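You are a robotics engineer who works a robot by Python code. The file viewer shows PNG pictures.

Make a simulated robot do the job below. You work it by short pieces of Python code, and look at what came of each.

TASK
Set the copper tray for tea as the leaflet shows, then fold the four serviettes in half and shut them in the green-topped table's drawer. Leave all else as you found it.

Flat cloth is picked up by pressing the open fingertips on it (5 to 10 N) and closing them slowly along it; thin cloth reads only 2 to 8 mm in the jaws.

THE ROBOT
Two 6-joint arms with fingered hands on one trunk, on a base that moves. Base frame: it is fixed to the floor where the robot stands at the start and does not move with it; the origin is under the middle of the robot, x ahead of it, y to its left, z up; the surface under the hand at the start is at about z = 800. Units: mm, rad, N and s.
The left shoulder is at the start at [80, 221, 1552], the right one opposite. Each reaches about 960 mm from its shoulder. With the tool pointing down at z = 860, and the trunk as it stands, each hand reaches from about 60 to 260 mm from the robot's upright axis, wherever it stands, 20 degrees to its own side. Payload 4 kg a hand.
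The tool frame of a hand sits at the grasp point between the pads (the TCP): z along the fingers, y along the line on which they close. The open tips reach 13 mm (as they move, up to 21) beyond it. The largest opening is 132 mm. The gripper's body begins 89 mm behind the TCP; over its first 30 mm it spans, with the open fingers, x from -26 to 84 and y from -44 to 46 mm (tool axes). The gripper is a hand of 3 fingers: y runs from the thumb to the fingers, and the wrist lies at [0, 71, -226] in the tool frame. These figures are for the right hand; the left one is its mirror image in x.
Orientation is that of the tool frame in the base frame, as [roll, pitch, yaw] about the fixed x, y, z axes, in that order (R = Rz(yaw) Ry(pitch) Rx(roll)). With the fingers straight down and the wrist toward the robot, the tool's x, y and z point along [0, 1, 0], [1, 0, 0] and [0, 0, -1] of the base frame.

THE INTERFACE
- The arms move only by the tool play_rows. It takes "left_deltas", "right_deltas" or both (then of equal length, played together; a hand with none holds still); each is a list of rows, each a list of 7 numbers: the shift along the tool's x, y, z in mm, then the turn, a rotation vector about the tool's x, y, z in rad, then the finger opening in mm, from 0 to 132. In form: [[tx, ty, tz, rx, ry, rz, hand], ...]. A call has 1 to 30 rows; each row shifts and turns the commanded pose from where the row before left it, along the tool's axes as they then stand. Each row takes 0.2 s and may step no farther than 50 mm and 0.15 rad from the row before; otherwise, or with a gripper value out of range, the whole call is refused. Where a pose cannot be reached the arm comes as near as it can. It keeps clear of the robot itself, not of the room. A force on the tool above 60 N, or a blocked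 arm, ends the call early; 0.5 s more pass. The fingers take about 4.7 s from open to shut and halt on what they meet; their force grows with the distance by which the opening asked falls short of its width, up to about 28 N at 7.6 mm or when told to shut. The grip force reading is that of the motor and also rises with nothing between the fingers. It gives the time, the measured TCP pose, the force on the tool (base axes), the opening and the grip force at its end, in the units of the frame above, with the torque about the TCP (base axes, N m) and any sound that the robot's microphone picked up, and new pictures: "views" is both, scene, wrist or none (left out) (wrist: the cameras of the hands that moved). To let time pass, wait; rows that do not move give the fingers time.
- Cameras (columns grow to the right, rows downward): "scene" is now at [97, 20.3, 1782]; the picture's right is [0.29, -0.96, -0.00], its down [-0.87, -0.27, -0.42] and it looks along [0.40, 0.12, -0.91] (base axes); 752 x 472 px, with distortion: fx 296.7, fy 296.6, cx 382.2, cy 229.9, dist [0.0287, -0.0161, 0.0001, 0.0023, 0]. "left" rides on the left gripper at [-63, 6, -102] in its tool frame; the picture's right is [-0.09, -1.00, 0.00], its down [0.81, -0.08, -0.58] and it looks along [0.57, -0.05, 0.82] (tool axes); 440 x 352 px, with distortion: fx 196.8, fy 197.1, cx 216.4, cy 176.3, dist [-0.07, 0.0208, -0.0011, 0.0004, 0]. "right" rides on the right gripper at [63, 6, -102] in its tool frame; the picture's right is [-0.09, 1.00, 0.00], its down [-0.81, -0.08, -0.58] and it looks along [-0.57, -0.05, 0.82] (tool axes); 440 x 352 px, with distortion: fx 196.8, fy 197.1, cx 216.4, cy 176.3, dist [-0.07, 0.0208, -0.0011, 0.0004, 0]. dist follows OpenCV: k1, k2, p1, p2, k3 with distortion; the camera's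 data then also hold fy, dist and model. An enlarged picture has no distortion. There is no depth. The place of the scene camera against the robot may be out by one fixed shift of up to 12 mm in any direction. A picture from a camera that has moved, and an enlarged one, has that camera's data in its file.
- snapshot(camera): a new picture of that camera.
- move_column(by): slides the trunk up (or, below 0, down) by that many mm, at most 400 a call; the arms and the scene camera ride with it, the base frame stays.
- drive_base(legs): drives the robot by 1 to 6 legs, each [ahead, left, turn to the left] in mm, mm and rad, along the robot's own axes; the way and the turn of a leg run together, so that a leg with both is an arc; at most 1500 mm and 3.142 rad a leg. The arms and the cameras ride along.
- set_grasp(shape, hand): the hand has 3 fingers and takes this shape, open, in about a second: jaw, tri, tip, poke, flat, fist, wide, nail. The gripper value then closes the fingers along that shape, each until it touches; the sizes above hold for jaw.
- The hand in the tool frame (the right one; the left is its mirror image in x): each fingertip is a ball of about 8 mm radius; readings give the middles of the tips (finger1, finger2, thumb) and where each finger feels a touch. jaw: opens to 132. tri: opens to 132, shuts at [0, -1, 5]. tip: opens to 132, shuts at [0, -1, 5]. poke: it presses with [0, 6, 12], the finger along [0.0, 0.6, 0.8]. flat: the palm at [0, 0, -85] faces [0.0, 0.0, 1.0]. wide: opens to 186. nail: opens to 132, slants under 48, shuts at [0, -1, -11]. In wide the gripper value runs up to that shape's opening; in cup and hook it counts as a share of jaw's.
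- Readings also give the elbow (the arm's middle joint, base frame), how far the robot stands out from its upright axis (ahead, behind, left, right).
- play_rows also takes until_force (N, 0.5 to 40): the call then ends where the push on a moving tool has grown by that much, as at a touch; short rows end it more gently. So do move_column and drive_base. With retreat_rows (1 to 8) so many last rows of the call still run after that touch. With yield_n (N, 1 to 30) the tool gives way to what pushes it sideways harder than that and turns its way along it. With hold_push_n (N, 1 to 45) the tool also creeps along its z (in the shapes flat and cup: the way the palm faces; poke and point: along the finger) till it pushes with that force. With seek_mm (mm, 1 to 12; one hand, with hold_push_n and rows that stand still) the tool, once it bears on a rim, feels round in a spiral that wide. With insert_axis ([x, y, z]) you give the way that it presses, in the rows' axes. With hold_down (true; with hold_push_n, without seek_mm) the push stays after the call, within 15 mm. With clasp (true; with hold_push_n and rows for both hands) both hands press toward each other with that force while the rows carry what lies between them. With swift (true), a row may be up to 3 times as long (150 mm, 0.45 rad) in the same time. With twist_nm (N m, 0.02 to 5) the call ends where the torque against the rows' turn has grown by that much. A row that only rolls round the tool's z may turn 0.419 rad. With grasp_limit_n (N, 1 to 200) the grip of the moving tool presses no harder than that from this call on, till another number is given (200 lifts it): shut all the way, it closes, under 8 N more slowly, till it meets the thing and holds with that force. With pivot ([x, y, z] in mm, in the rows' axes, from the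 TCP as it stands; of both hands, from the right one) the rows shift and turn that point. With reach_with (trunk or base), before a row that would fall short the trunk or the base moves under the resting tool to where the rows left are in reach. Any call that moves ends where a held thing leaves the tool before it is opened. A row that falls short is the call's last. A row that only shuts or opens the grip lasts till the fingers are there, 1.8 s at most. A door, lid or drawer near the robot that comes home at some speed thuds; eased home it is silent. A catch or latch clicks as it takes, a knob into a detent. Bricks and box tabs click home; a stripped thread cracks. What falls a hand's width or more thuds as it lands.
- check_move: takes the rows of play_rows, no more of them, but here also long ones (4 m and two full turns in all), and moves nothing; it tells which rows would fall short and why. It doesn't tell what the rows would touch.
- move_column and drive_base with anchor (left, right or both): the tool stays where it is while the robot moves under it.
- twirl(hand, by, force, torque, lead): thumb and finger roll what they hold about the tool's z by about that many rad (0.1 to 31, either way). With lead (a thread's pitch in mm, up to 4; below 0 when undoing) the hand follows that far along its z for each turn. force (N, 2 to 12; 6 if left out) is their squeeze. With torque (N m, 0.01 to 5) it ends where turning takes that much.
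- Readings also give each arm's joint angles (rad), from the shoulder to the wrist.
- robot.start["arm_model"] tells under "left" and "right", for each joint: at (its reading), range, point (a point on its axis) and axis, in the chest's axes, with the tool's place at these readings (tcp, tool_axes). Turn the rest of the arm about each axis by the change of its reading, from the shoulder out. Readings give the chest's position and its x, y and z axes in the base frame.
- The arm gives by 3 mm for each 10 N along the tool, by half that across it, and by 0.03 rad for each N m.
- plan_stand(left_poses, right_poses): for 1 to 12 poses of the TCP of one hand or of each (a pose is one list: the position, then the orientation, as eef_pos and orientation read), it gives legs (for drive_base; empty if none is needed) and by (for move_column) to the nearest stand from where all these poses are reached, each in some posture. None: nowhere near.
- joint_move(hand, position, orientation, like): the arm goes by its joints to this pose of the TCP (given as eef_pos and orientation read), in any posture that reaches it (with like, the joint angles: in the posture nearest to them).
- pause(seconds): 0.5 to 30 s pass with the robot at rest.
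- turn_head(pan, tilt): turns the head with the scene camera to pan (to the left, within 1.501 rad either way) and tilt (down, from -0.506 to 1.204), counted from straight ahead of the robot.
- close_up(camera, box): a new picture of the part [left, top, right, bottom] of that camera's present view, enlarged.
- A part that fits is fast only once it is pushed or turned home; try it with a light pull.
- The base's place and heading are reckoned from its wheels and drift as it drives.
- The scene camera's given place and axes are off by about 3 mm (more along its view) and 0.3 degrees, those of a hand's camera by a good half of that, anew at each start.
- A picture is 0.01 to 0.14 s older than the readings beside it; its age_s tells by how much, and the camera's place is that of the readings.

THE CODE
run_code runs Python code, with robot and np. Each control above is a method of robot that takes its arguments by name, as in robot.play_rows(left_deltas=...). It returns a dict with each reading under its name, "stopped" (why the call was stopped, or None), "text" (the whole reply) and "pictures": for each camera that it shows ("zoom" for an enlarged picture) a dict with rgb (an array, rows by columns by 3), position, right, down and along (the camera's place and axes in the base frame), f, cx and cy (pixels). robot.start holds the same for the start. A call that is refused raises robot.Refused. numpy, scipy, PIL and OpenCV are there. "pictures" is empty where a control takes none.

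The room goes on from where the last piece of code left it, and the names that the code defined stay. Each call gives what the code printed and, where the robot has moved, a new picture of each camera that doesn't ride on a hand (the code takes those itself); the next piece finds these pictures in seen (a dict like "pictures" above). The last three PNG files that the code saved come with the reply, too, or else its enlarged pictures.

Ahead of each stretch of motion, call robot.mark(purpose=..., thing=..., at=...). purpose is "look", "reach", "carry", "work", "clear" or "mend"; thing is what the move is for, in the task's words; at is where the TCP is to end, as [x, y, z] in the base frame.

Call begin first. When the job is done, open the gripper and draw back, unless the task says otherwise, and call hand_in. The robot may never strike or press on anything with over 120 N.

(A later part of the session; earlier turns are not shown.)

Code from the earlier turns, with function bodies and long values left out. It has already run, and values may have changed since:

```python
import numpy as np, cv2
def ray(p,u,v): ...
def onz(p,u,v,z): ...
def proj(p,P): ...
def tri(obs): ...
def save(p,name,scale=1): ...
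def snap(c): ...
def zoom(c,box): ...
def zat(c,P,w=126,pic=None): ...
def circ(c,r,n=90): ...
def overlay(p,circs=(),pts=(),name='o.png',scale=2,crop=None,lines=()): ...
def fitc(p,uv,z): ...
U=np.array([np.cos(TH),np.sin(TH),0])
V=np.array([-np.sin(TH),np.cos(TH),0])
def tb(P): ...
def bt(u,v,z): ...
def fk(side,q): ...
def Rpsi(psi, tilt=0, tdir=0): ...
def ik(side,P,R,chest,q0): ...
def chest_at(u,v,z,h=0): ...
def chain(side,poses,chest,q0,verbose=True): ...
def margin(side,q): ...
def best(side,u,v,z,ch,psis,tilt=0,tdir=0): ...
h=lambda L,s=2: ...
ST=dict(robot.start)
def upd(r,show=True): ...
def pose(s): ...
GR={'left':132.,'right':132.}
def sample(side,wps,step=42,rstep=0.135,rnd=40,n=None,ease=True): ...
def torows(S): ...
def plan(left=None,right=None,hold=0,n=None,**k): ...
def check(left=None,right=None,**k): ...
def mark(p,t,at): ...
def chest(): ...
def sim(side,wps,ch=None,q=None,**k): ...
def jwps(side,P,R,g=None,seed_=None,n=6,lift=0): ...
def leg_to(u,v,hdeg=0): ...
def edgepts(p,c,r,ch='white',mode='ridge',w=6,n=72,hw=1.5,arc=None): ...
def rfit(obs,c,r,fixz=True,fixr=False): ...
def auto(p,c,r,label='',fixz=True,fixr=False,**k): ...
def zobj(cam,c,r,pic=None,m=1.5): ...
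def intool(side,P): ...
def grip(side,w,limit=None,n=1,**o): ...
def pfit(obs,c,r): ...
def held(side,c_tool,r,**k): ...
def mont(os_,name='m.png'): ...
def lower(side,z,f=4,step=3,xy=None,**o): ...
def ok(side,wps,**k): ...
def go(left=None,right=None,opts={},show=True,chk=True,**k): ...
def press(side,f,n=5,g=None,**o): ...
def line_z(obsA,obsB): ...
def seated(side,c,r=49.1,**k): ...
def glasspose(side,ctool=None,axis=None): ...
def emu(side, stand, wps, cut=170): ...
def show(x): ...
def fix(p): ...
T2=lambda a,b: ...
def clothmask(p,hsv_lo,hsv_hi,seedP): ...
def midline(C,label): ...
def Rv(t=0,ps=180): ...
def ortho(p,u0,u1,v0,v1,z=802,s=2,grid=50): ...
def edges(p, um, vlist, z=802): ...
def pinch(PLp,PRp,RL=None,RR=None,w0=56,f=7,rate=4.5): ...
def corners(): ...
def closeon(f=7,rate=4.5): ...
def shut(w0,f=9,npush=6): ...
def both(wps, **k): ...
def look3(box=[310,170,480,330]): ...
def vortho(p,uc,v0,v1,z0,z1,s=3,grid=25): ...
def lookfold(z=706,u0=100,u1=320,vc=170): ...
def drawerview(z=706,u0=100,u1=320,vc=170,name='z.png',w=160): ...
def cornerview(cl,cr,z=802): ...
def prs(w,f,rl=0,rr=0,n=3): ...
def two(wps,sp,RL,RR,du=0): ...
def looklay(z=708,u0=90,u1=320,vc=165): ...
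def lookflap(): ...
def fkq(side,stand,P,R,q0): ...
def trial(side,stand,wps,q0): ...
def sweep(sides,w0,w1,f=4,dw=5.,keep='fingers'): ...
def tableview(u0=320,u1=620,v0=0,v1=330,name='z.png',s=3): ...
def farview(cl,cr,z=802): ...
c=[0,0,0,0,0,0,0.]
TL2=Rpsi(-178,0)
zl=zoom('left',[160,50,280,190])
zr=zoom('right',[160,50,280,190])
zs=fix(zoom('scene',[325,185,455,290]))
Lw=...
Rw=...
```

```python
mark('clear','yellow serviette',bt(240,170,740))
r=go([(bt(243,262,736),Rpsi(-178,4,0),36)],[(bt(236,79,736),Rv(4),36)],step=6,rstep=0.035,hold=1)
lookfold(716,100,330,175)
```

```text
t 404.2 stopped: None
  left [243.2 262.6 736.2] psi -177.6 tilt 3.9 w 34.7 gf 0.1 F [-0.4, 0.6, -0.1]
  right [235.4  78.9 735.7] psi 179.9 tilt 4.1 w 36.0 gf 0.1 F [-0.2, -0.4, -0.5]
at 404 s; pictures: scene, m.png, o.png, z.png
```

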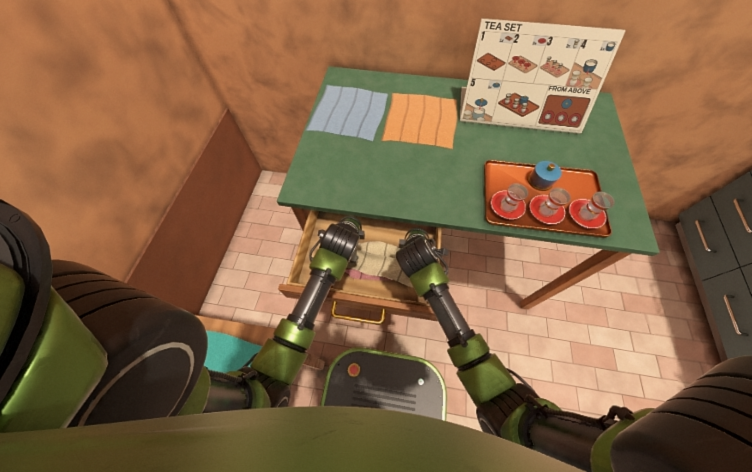

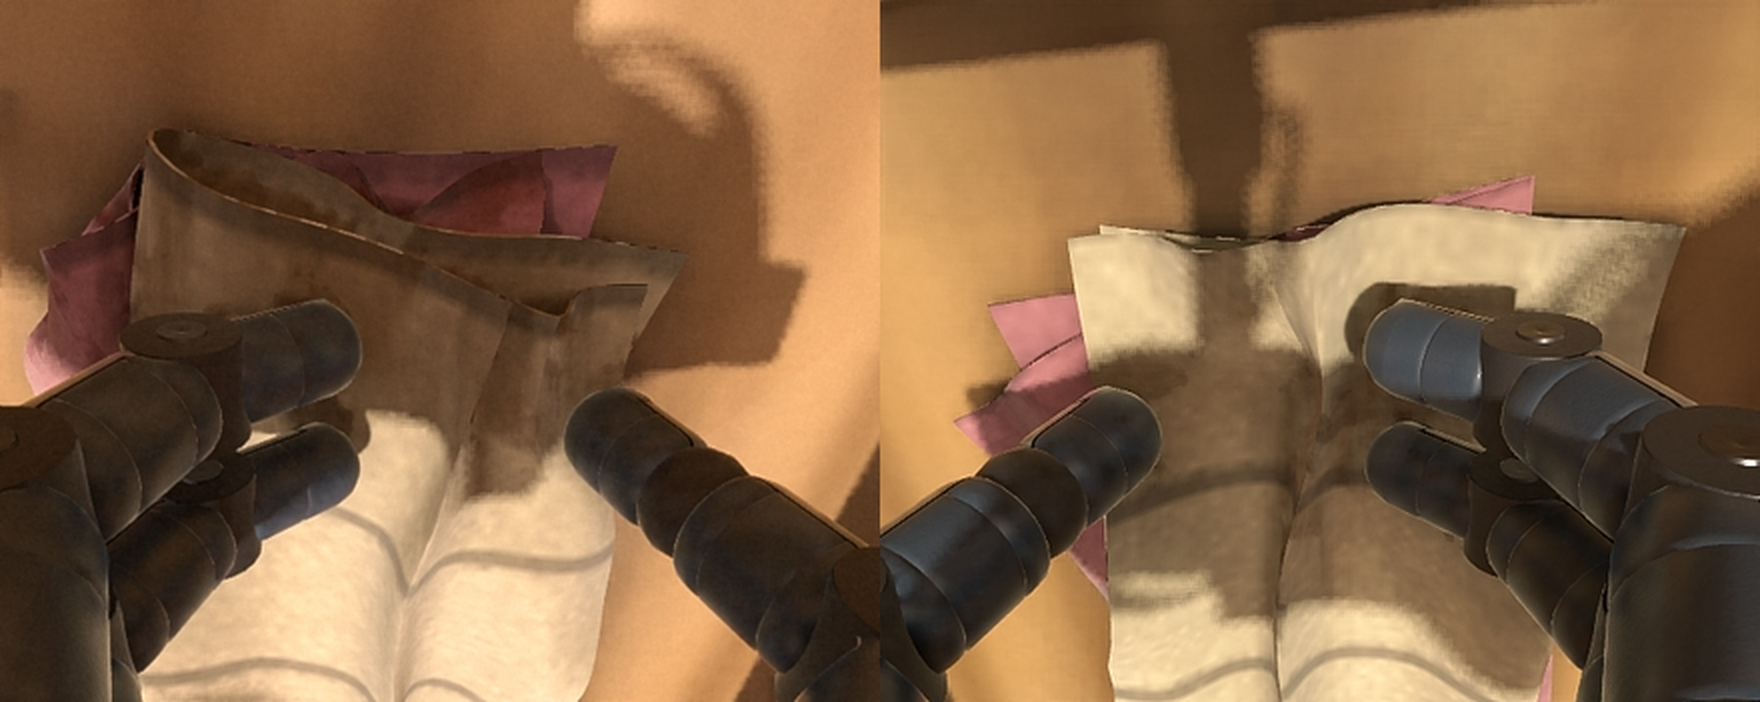

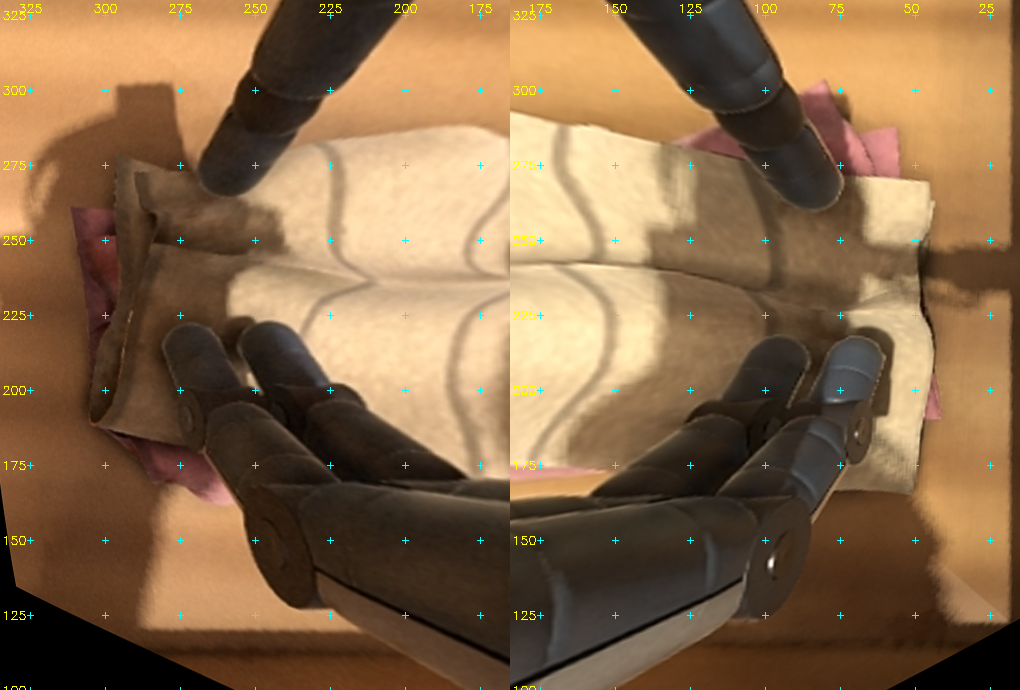

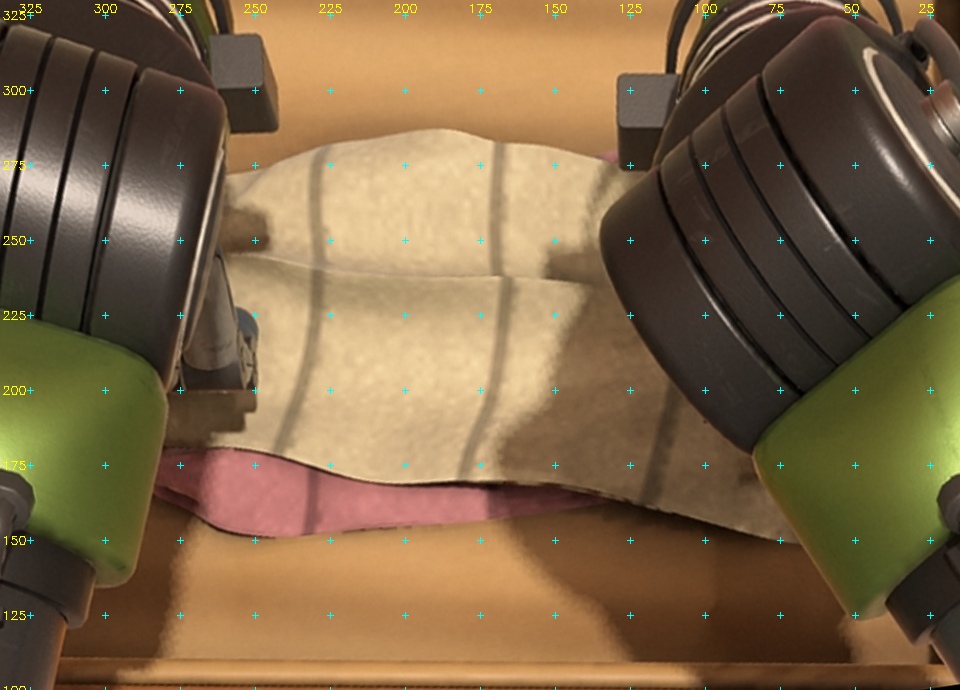

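```python
Lw=[(bt(241,263,800),Rpsi(-178,2,0),40),(bt(270,270,870),Rpsi(-175,0),60),(bt(390,290,880),Rpsi(-172,0),100)]
Rw=[(bt(234,79,800),Rv(2),40),(bt(270,84,870),Rv(0),60),(bt(500,110,860),Rv(0),120)]
sim('left',Lw);sim('right',Rw)
mark('reach','orange serviette',bt(718,110,860))
r=go(Lw,Rw,step=24,rnd=30,hold=2)
drawerview(716,100,330,175)
print(leg_to(0,106.8,0))
```

```text
left worst err 0.0 min margin 0.09 [-0.1   0.27  1.73 -0.16 -1.32 -2.91] elbow [ -6. 313. 999.] wrist [ 320.  280. 1106.]
right worst err 0.0 min margin 0.28 [-0.38  0.7   0.98 -0.28 -1.03 -2.7 ] elbow [ 109.  -16. 1087.] wrist [ 429.  110. 1086.]
t 408.2 stopped: None
  left [389.5 289.3 880.4] psi -172.5 tilt 0.1 w 102.3 gf 0.1 F [-1.0, 0.5, -0.4]
  right [501.1 109.9 860.2] psi 179.9 tilt 0.2 w 120.0 gf 0.1 F [-0.4, -0.6, 0.1]
[218.2285599072287, -3.782625986923507, 0.003212404052561346]
at 408 s; pictures: scene, z.png
```

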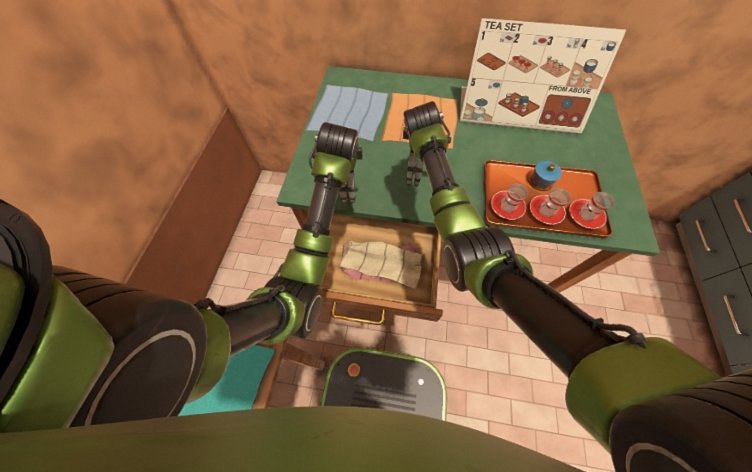

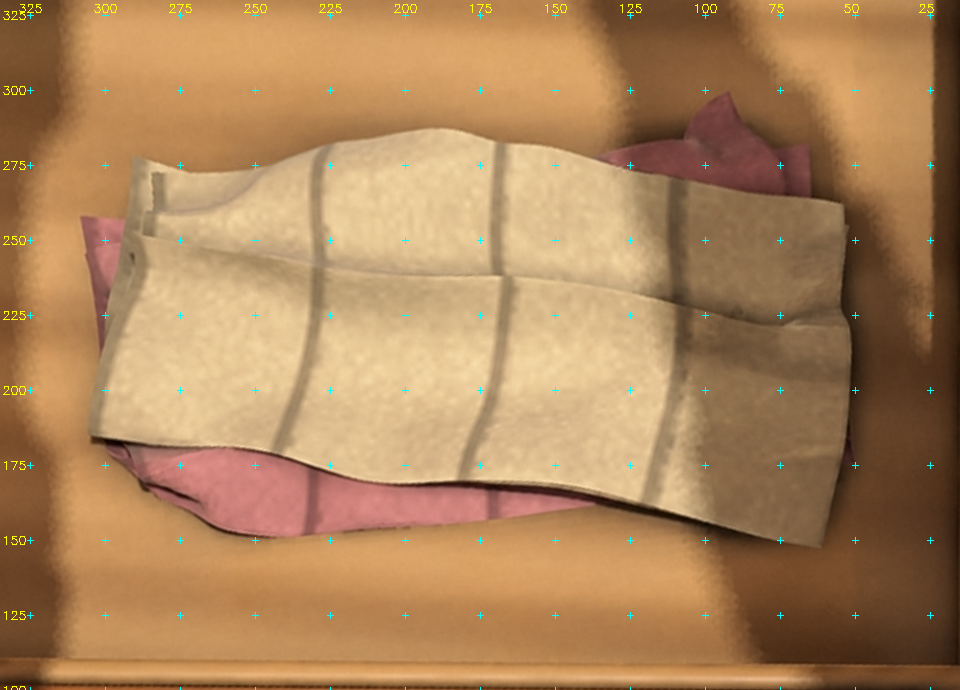

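```python
mark('reach','orange serviette',bt(718,110,860))
r=robot.drive_base(legs=[[218.,0,0]]);upd(r)
print(r['robot x, y, heading'],tb(np.r_[r['robot x, y, heading'][:2],0]))
pr=snap('right');save(ortho(pr,600,920,-60,300,802,s=2.5,grid=50)[0],'o.png',1);save(pr,'m.png',2)
```

```text
t 411.1 stopped: None
  left [614.5 290.8 880.1] psi -172.3 tilt 0.1 w 102.3 gf 0.1 F [0.1, -0.1, -0.2]
  right [726.1 111.4 859.5] psi 180.0 tilt 0.2 w 120.0 gf 0.1 F [0.1, -0.4, -0.2]
[24.0, 104.8, -0.176] [  5.6 107.4   0. ]
at 411 s; pictures: scene, o.png, m.png
```

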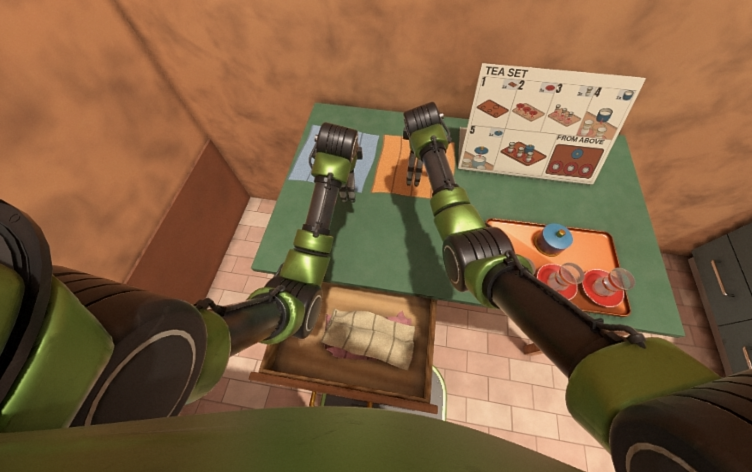

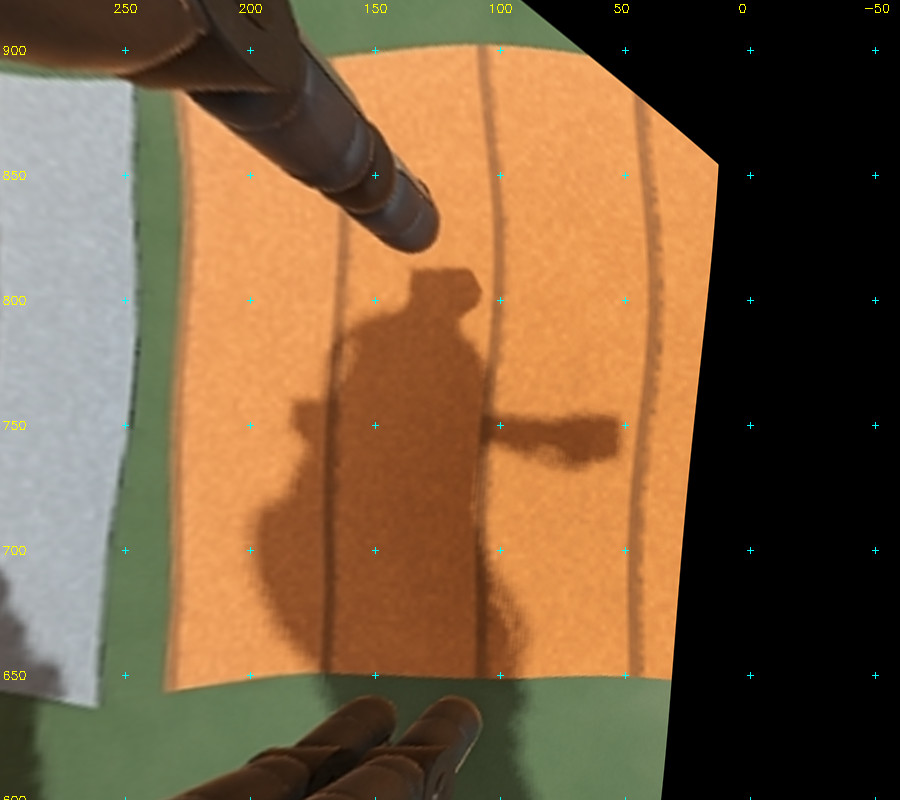

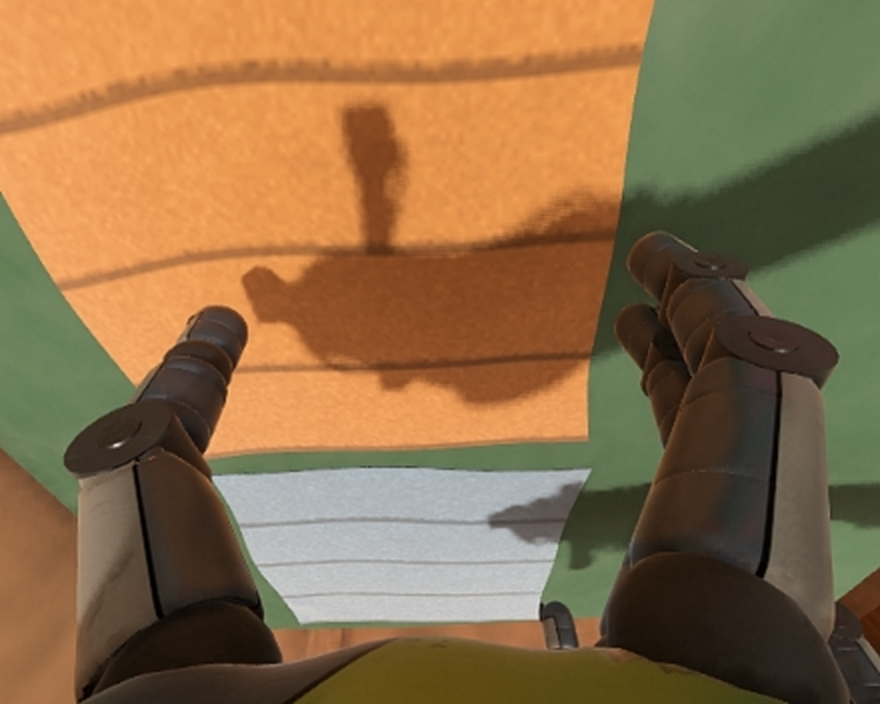

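```python
print(ok('right',[(bt(736,110,814),Rv(0))]))
r=go(right=[(bt(736,110,828),Rv(0)),(bt(736,110,816),Rv(0))],step=16,rnd=6)
def slide(side,du,dv,f=7,step=18,npush=4):
    P,R=pose(side);d=R.T@(du*U+dv*V);d[2]=0;n=int(np.ceil(np.hypot(du,dv)/step))+2
    w=np.ones(n);w[[0,-1]]=0.3;w[[1,-2]]=0.7;w/=w.sum();g=float(GR[side])
    rows=[[0,0,0,0,0,0,g]]*npush+[[float(d[0]*x),float(d[1]*x),0,0,0,0,g] for x in w]
    r=robot.play_rows(**{side+'_deltas':rows},hold_push_n=f);upd(r);return r
mark('carry','orange serviette',bt(636,114,814))
r=slide('right',-100,4)
pr=snap('right');save(ortho(pr,500,920,-60,300,802,s=2,grid=50)[0],'o.png',1);tableview(500,920,-60,300,s=2)
```

```text
every row is in reach
t 412.3 stopped: None
  left [614.5 290.7 880.1] psi -172.3 tilt 0.1 w 102.3 gf 0.0 F [0.0, 0.2, -0.1]
  right [736.  110.4 816.3] psi 180.0 tilt 0.2 w 120.0 gf 0.1 F [0.1, -0.6, 0.2]
t 415.4 stopped: None
  left [614.6 290.6 880.1] psi -172.3 tilt 0.1 w 102.3 gf 0.1 F [-0.2, 0.2, -0.1]
  right [638.4 114.2 812.9] psi 180.0 tilt 0.4 w 119.3 gf 0.1 F [1.0, -1.0, 7.6]
  | right_touch: [-, [-9.4, 69.3, 12.9], -]
at 415 s; pictures: scene, o.png, z.png
```

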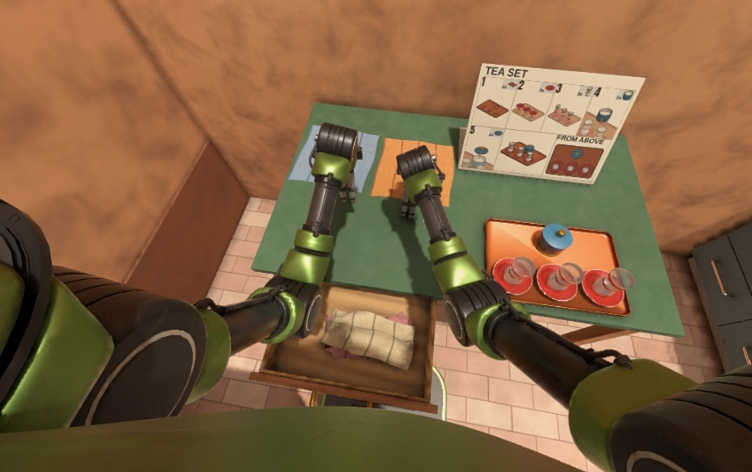

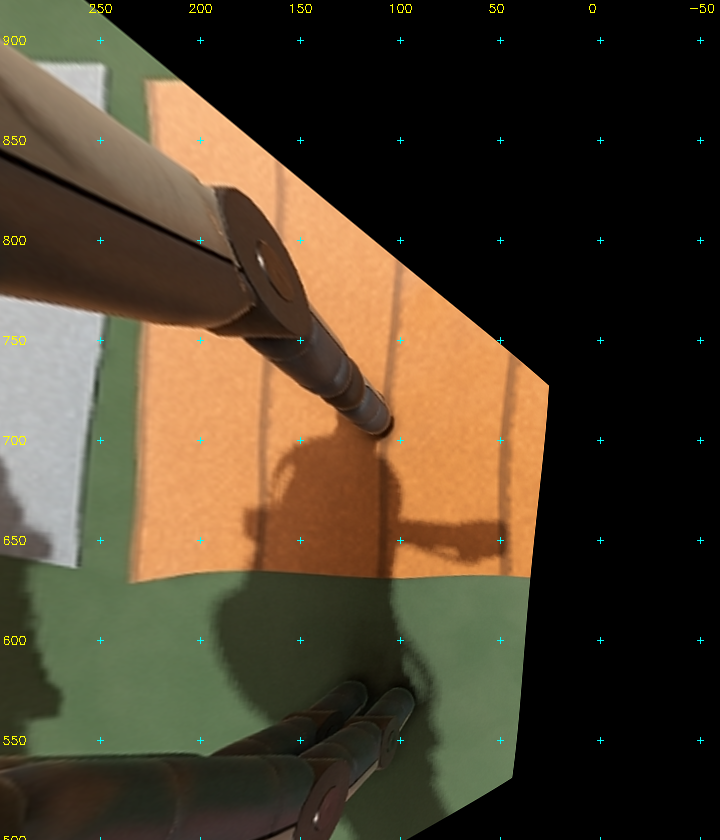

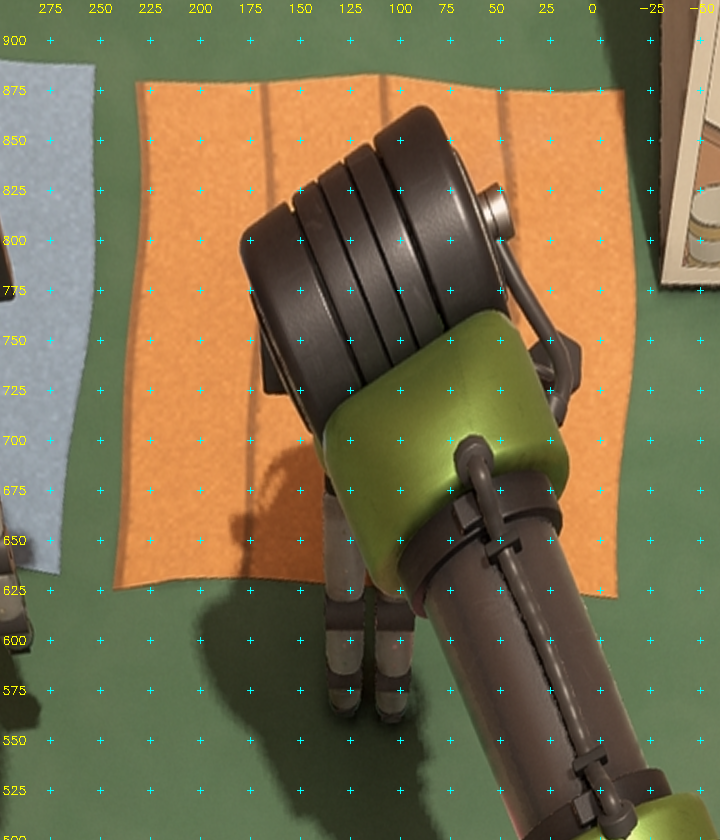

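```python
mark('mend','orange serviette',bt(687,112,814))
r=go(right=[(bt(642,114,826),Rv(0),110),(bt(687,112,828),Rv(0),74),(bt(687,112,816),Rv(0),74)],step=9,rnd=6)
print([round(float(x),3) for x in pose('right')[1].T@np.array(r['right_wrist_torque'])])
r=robot.play_rows(right_deltas=[[0,0,0,0,0,0,74.]]*5,hold_push_n=9);upd(r)
print([round(float(x),3) for x in pose('right')[1].T@np.array(r['right_wrist_torque'])])
```

```text
t 417.6 stopped: None
  left [613.9 290.8 880.5] psi -172.3 tilt 0.2 w 102.3 gf 0.1 F [-0.4, 0.0, 0.0]
  right [684.3 112.1 814.8] psi 180.0 tilt 0.3 w 74.8 gf 0.1 F [0.0, 0.3, 5.3]
[-0.229, -0.031, -0.001]
t 418.9 stopped: None
  left [614.1 290.5 880.4] psi -172.3 tilt 0.2 w 102.3 gf 0.1 F [-0.1, -0.1, -0.5]
  right [684.6 112.1 814.5] psi 180.0 tilt 0.2 w 74.5 gf 0.0 F [-1.3, -1.3, 9.5]
[-0.346, -0.061, -0.041]
at 419 s; pictures: scene
```

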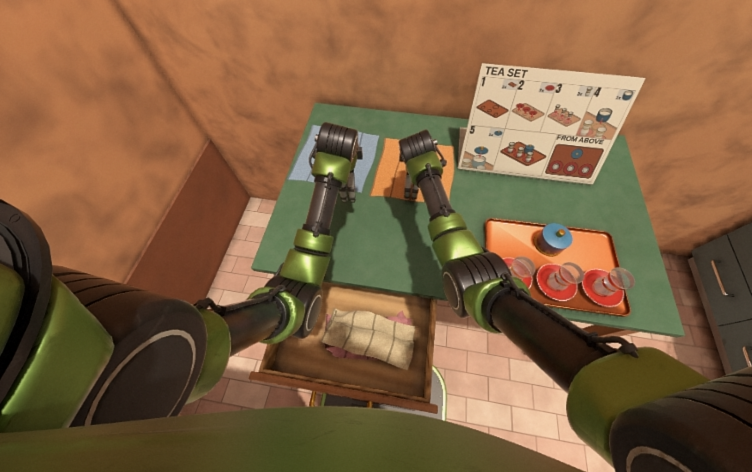

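```python
r=robot.play_rows(right_deltas=[[0,0,0,-0.008,0,0,74.],[0,0,0,0,0,0,74.],c,c],hold_push_n=9,grasp_limit_n=200);GR['right']=0;upd(r);print(r['right_fingertips'])
save(snap('right'),'m.png',2);tableview(500,920,-60,300,s=2)
```

```text
t 421.8 stopped: None
  left [614.4 290.8 880.6] psi -172.3 tilt 0.2 w 102.3 gf 0.0 F [-0.6, 0.8, -0.1]
  right [684.5 112.  810.6] psi 180.0 tilt 0.4 w 17.0 gf 27.6 F [1.7, -0.5, 2.3]
[[12.5, 9.4, 1.0], [-11.7, 9.3, 1.7], [-0.3, -0.3, -5.5]]
at 422 s; pictures: scene, m.png, z.png
```

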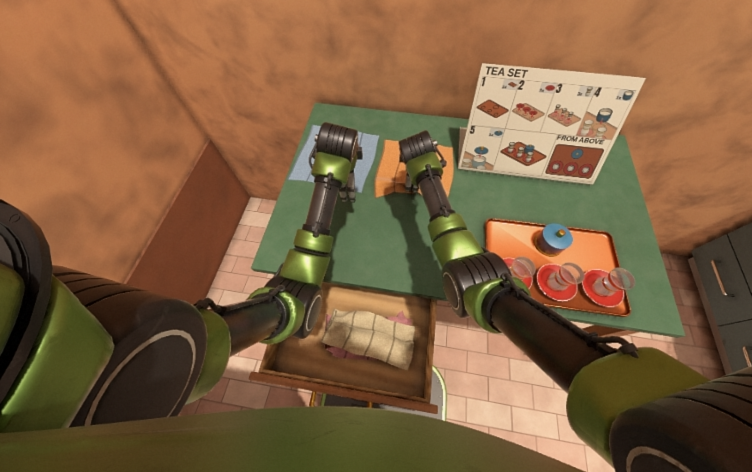

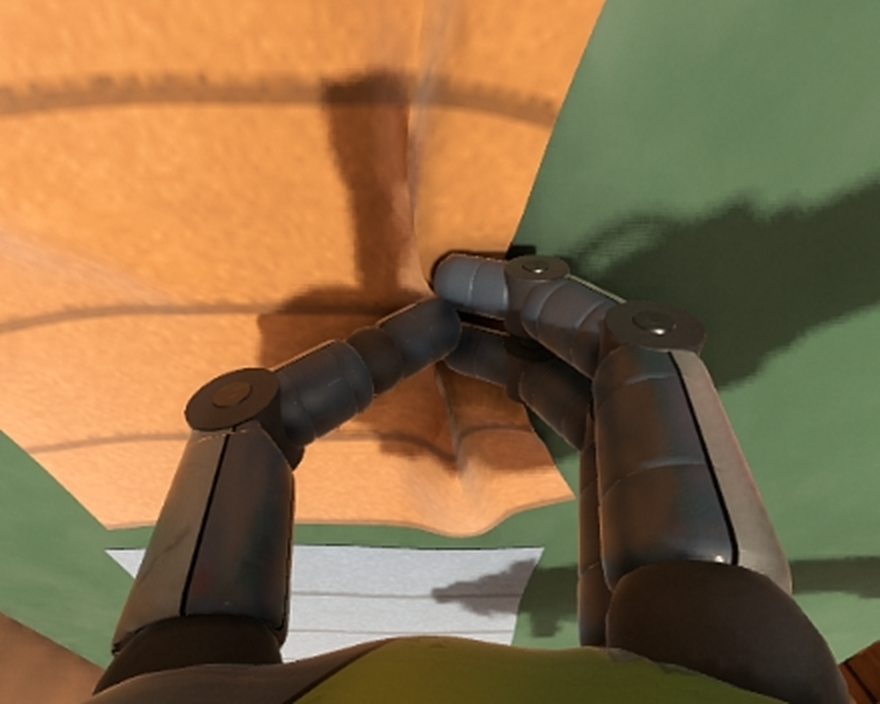

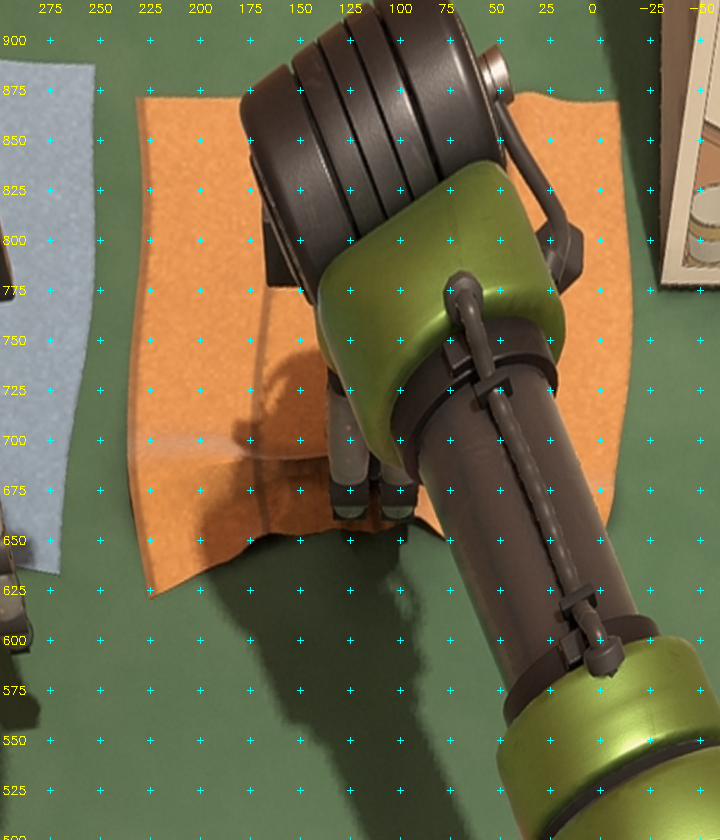

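```python
mark('carry','orange serviette',bt(445,124,820))
r=go(right=[(bt(678,112,821),Rv(0)),(bt(560,114,822),Rv(0)),(bt(445,124,820),Rv(0))],step=24,rnd=10)
tableview(340,700,-60,300,s=2.5)
print(r['right_fingertips']);save(snap('left'),'m.png',2)
```

```text
t 425.4 stopped: None
  left [614.5 290.6 880.1] psi -172.3 tilt 0.1 w 102.3 gf 0.0 F [-0.5, 0.5, 0.0]
  right [444.5 122.9 819.5] psi -179.9 tilt 0.2 w 5.1 gf 28.0 F [0.5, -0.6, 0.5]
[[12.2, 9.7, 3.4], [-12.2, 8.7, 2.9], [0.4, 1.9, -2.4]]
at 425 s; pictures: scene, z.png, m.png
```

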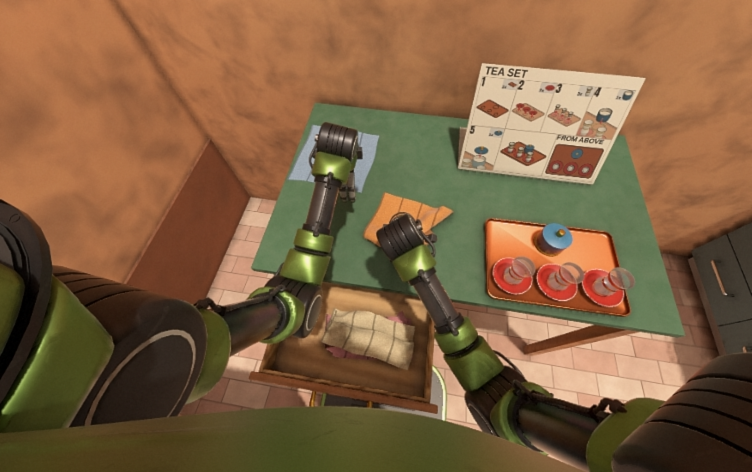

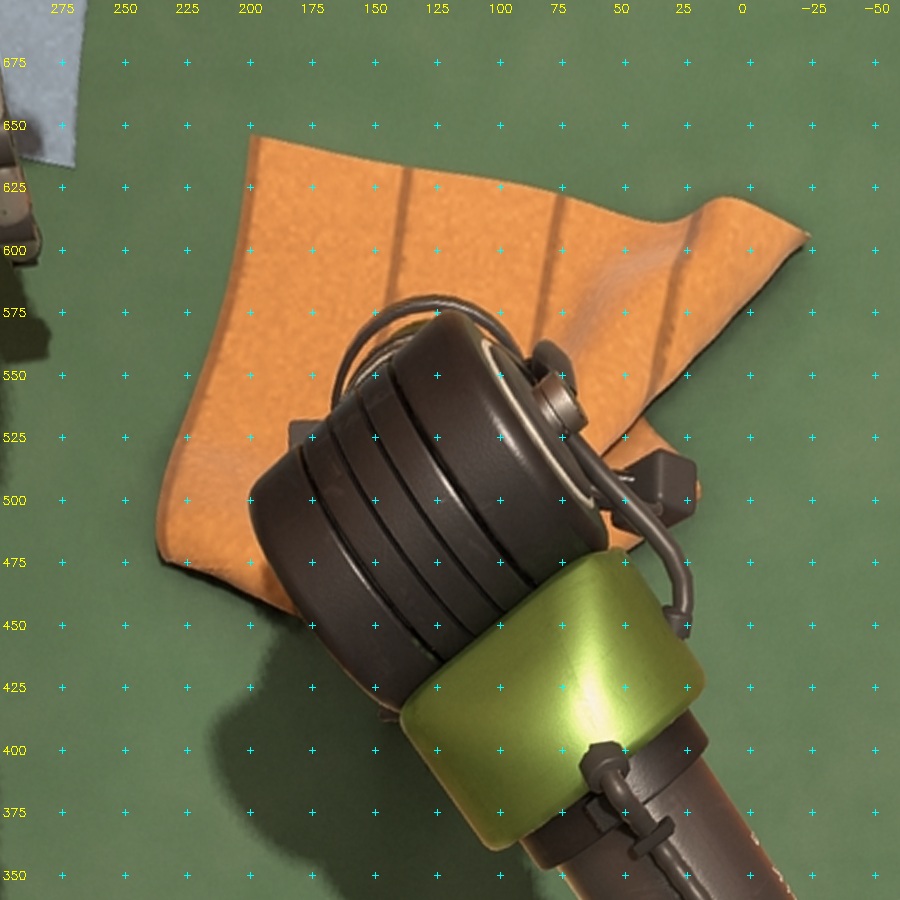

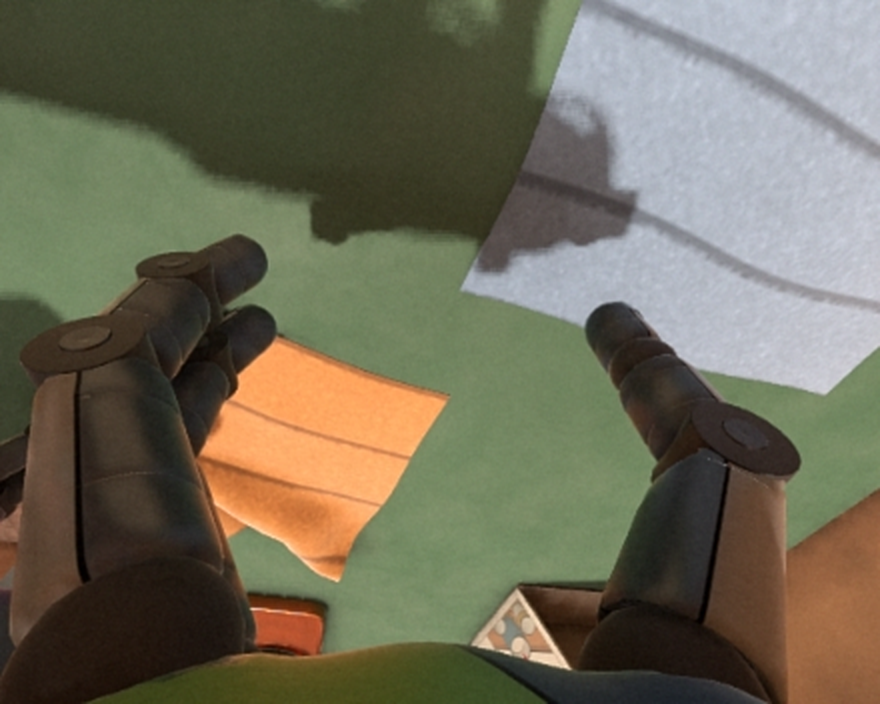

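```python
pr=snap('right');save(pr,'m.png',2);save(zoom('left',[80,150,250,300]),'o.png',2);save(zoom('scene',[410,190,462,240]),'z.png',1.5)
```

```text
at 425 s; pictures: m.png, o.png, z.png
```

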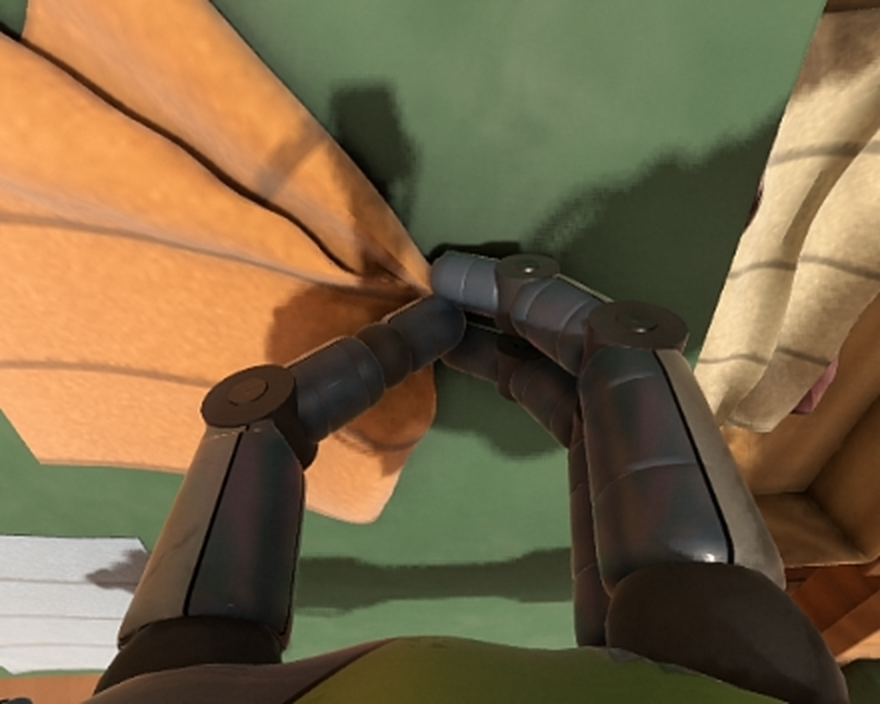

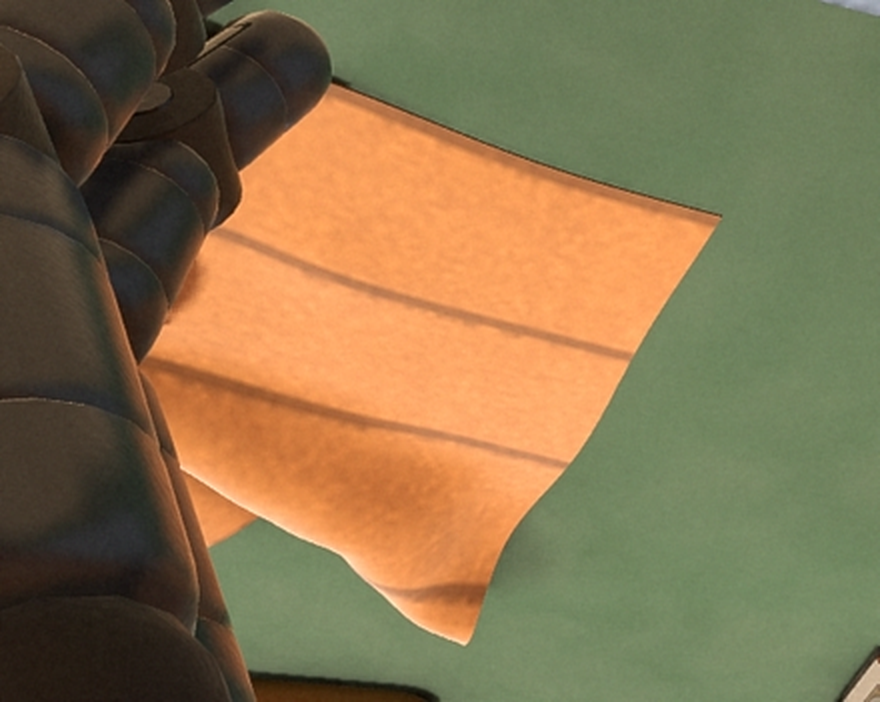

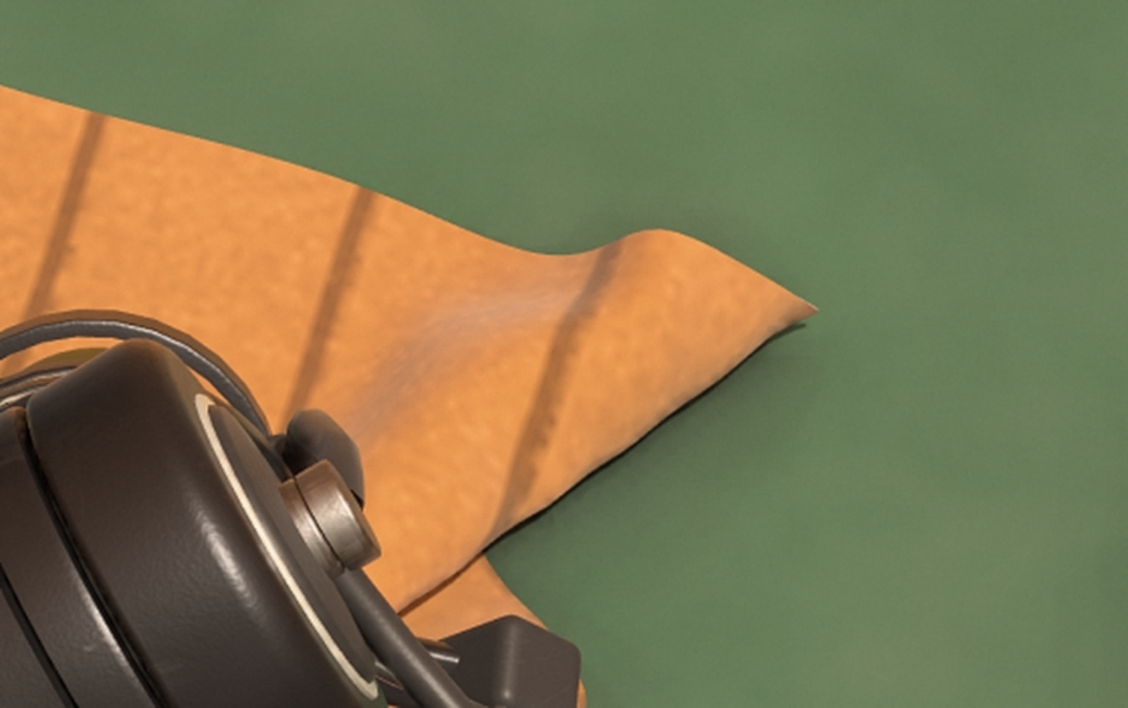

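```python
tableview(330,950,-80,560,'z.png',s=1.5)
save(np.hstack([snap('left')['rgb'],snap('right')['rgb']]),'m.png',2)
save(snap('scene'),'s.png',1.5)
```

```text
at 425 s; pictures: z.png, m.png, s.png
```

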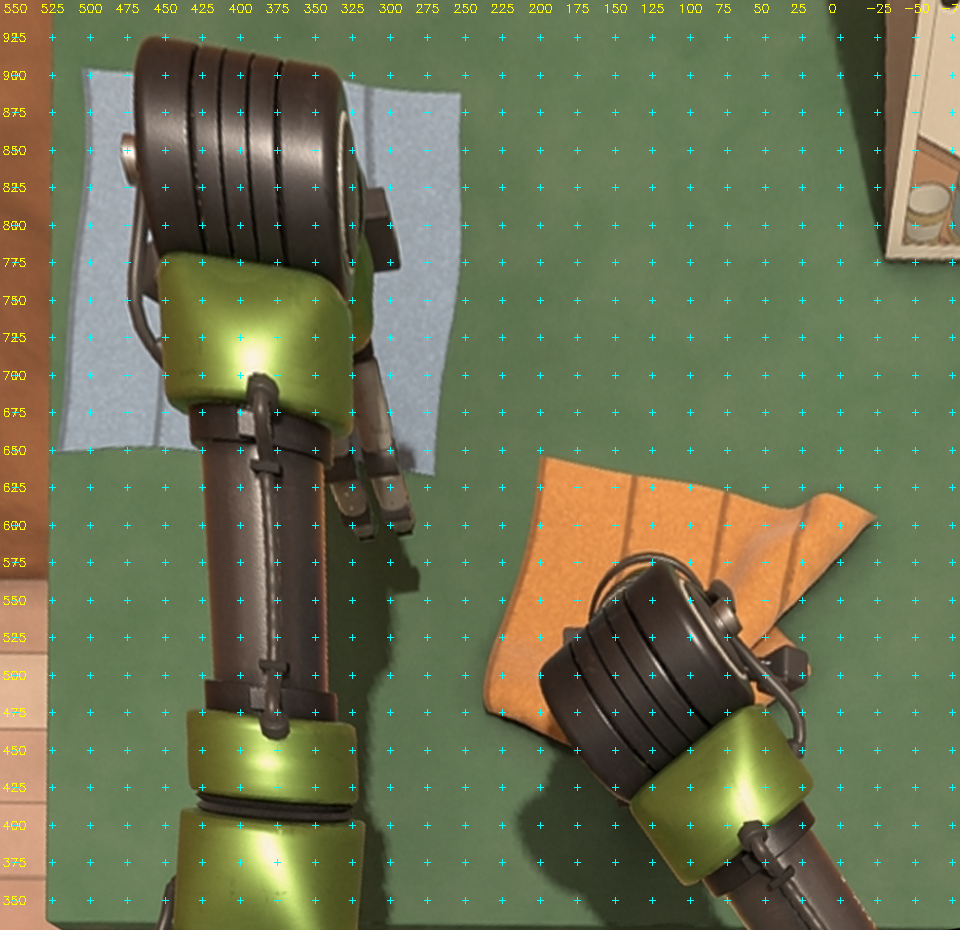

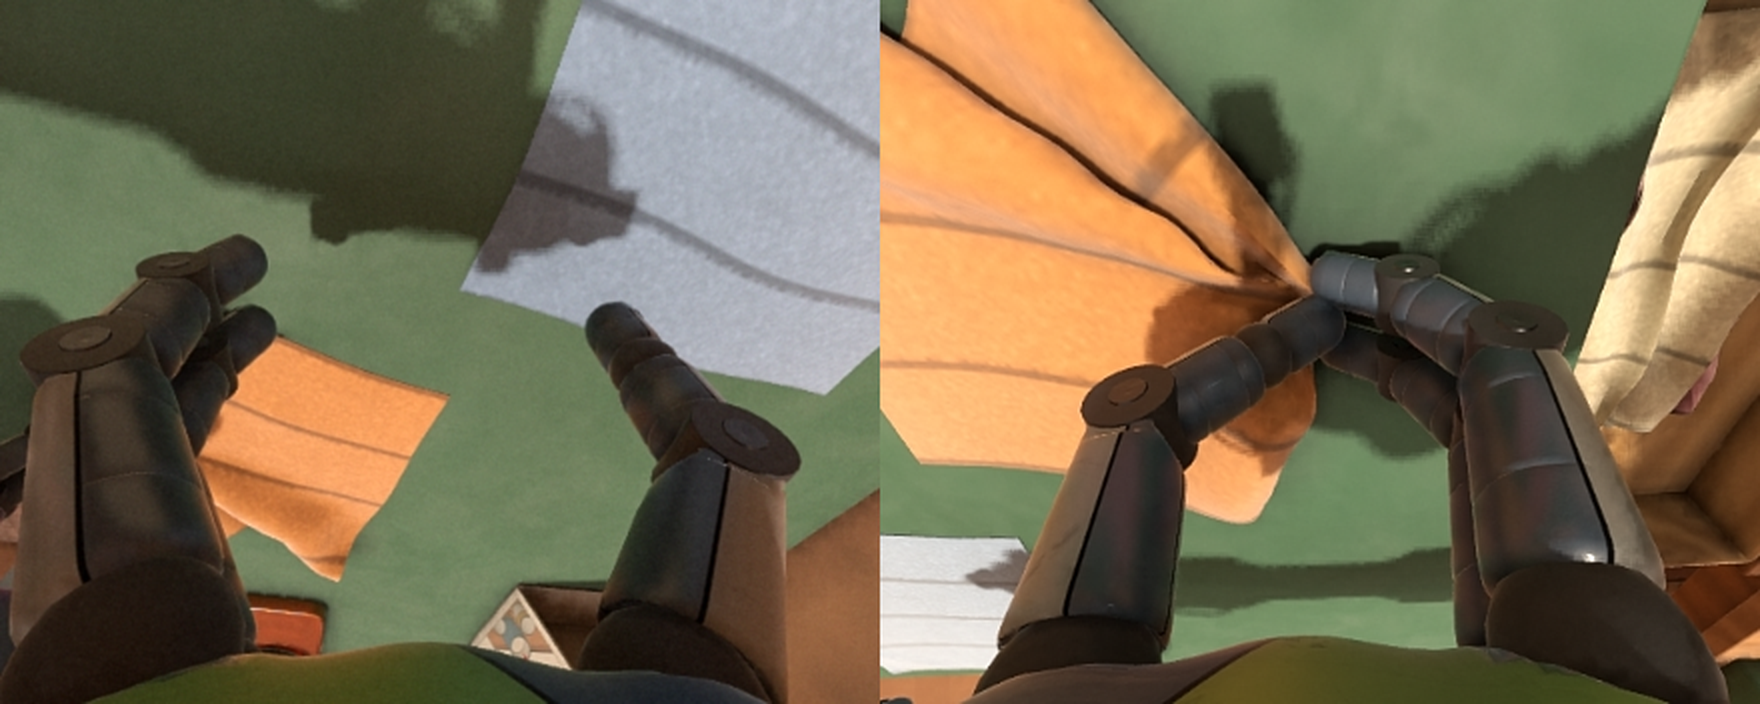

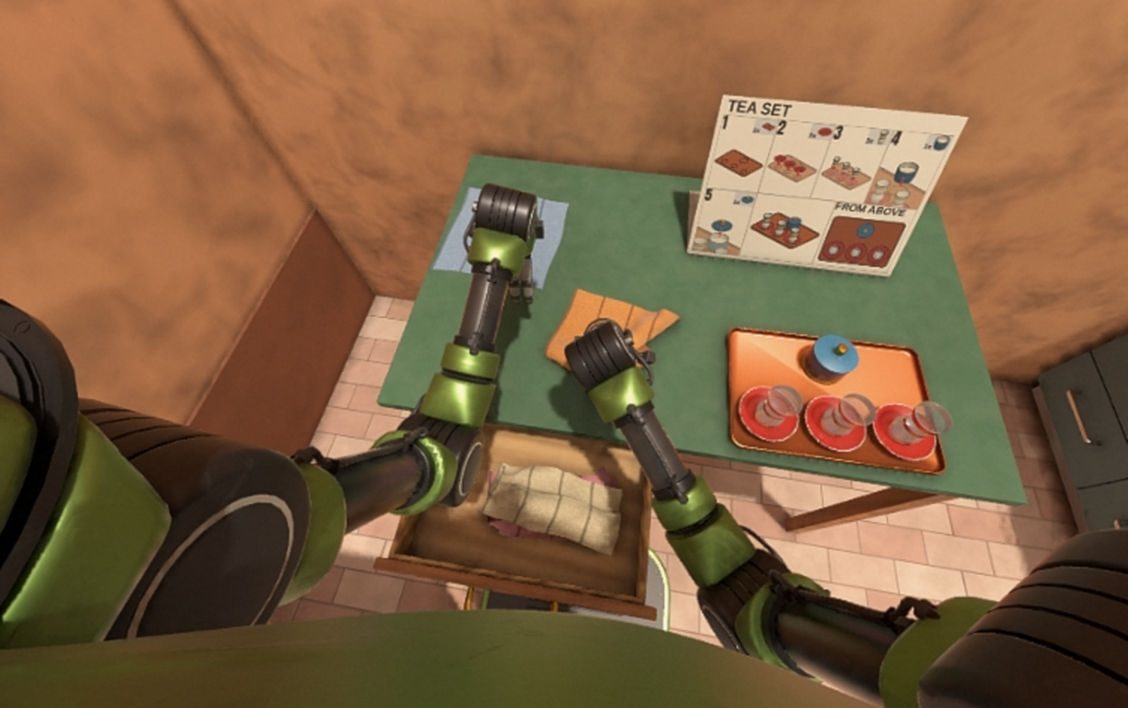

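```python
save(zoom('left',[90,200,210,300]),'m.png',2)
save(zoom('scene',[400,190,470,250]),'z.png',2)
save(zoom('right',[0,0,240,190]),'o.png',1.5)
print(ST['left_joint angles'],ST['right_joint angles'])
```

```text
[-0.103, 0.257, 0.0, 1.747, -0.157, -1.319, -2.92] [-0.693, -0.009, 0.0, 1.897, -0.44, -1.337, -2.47]
at 425 s; pictures: m.png, z.png, o.png
```

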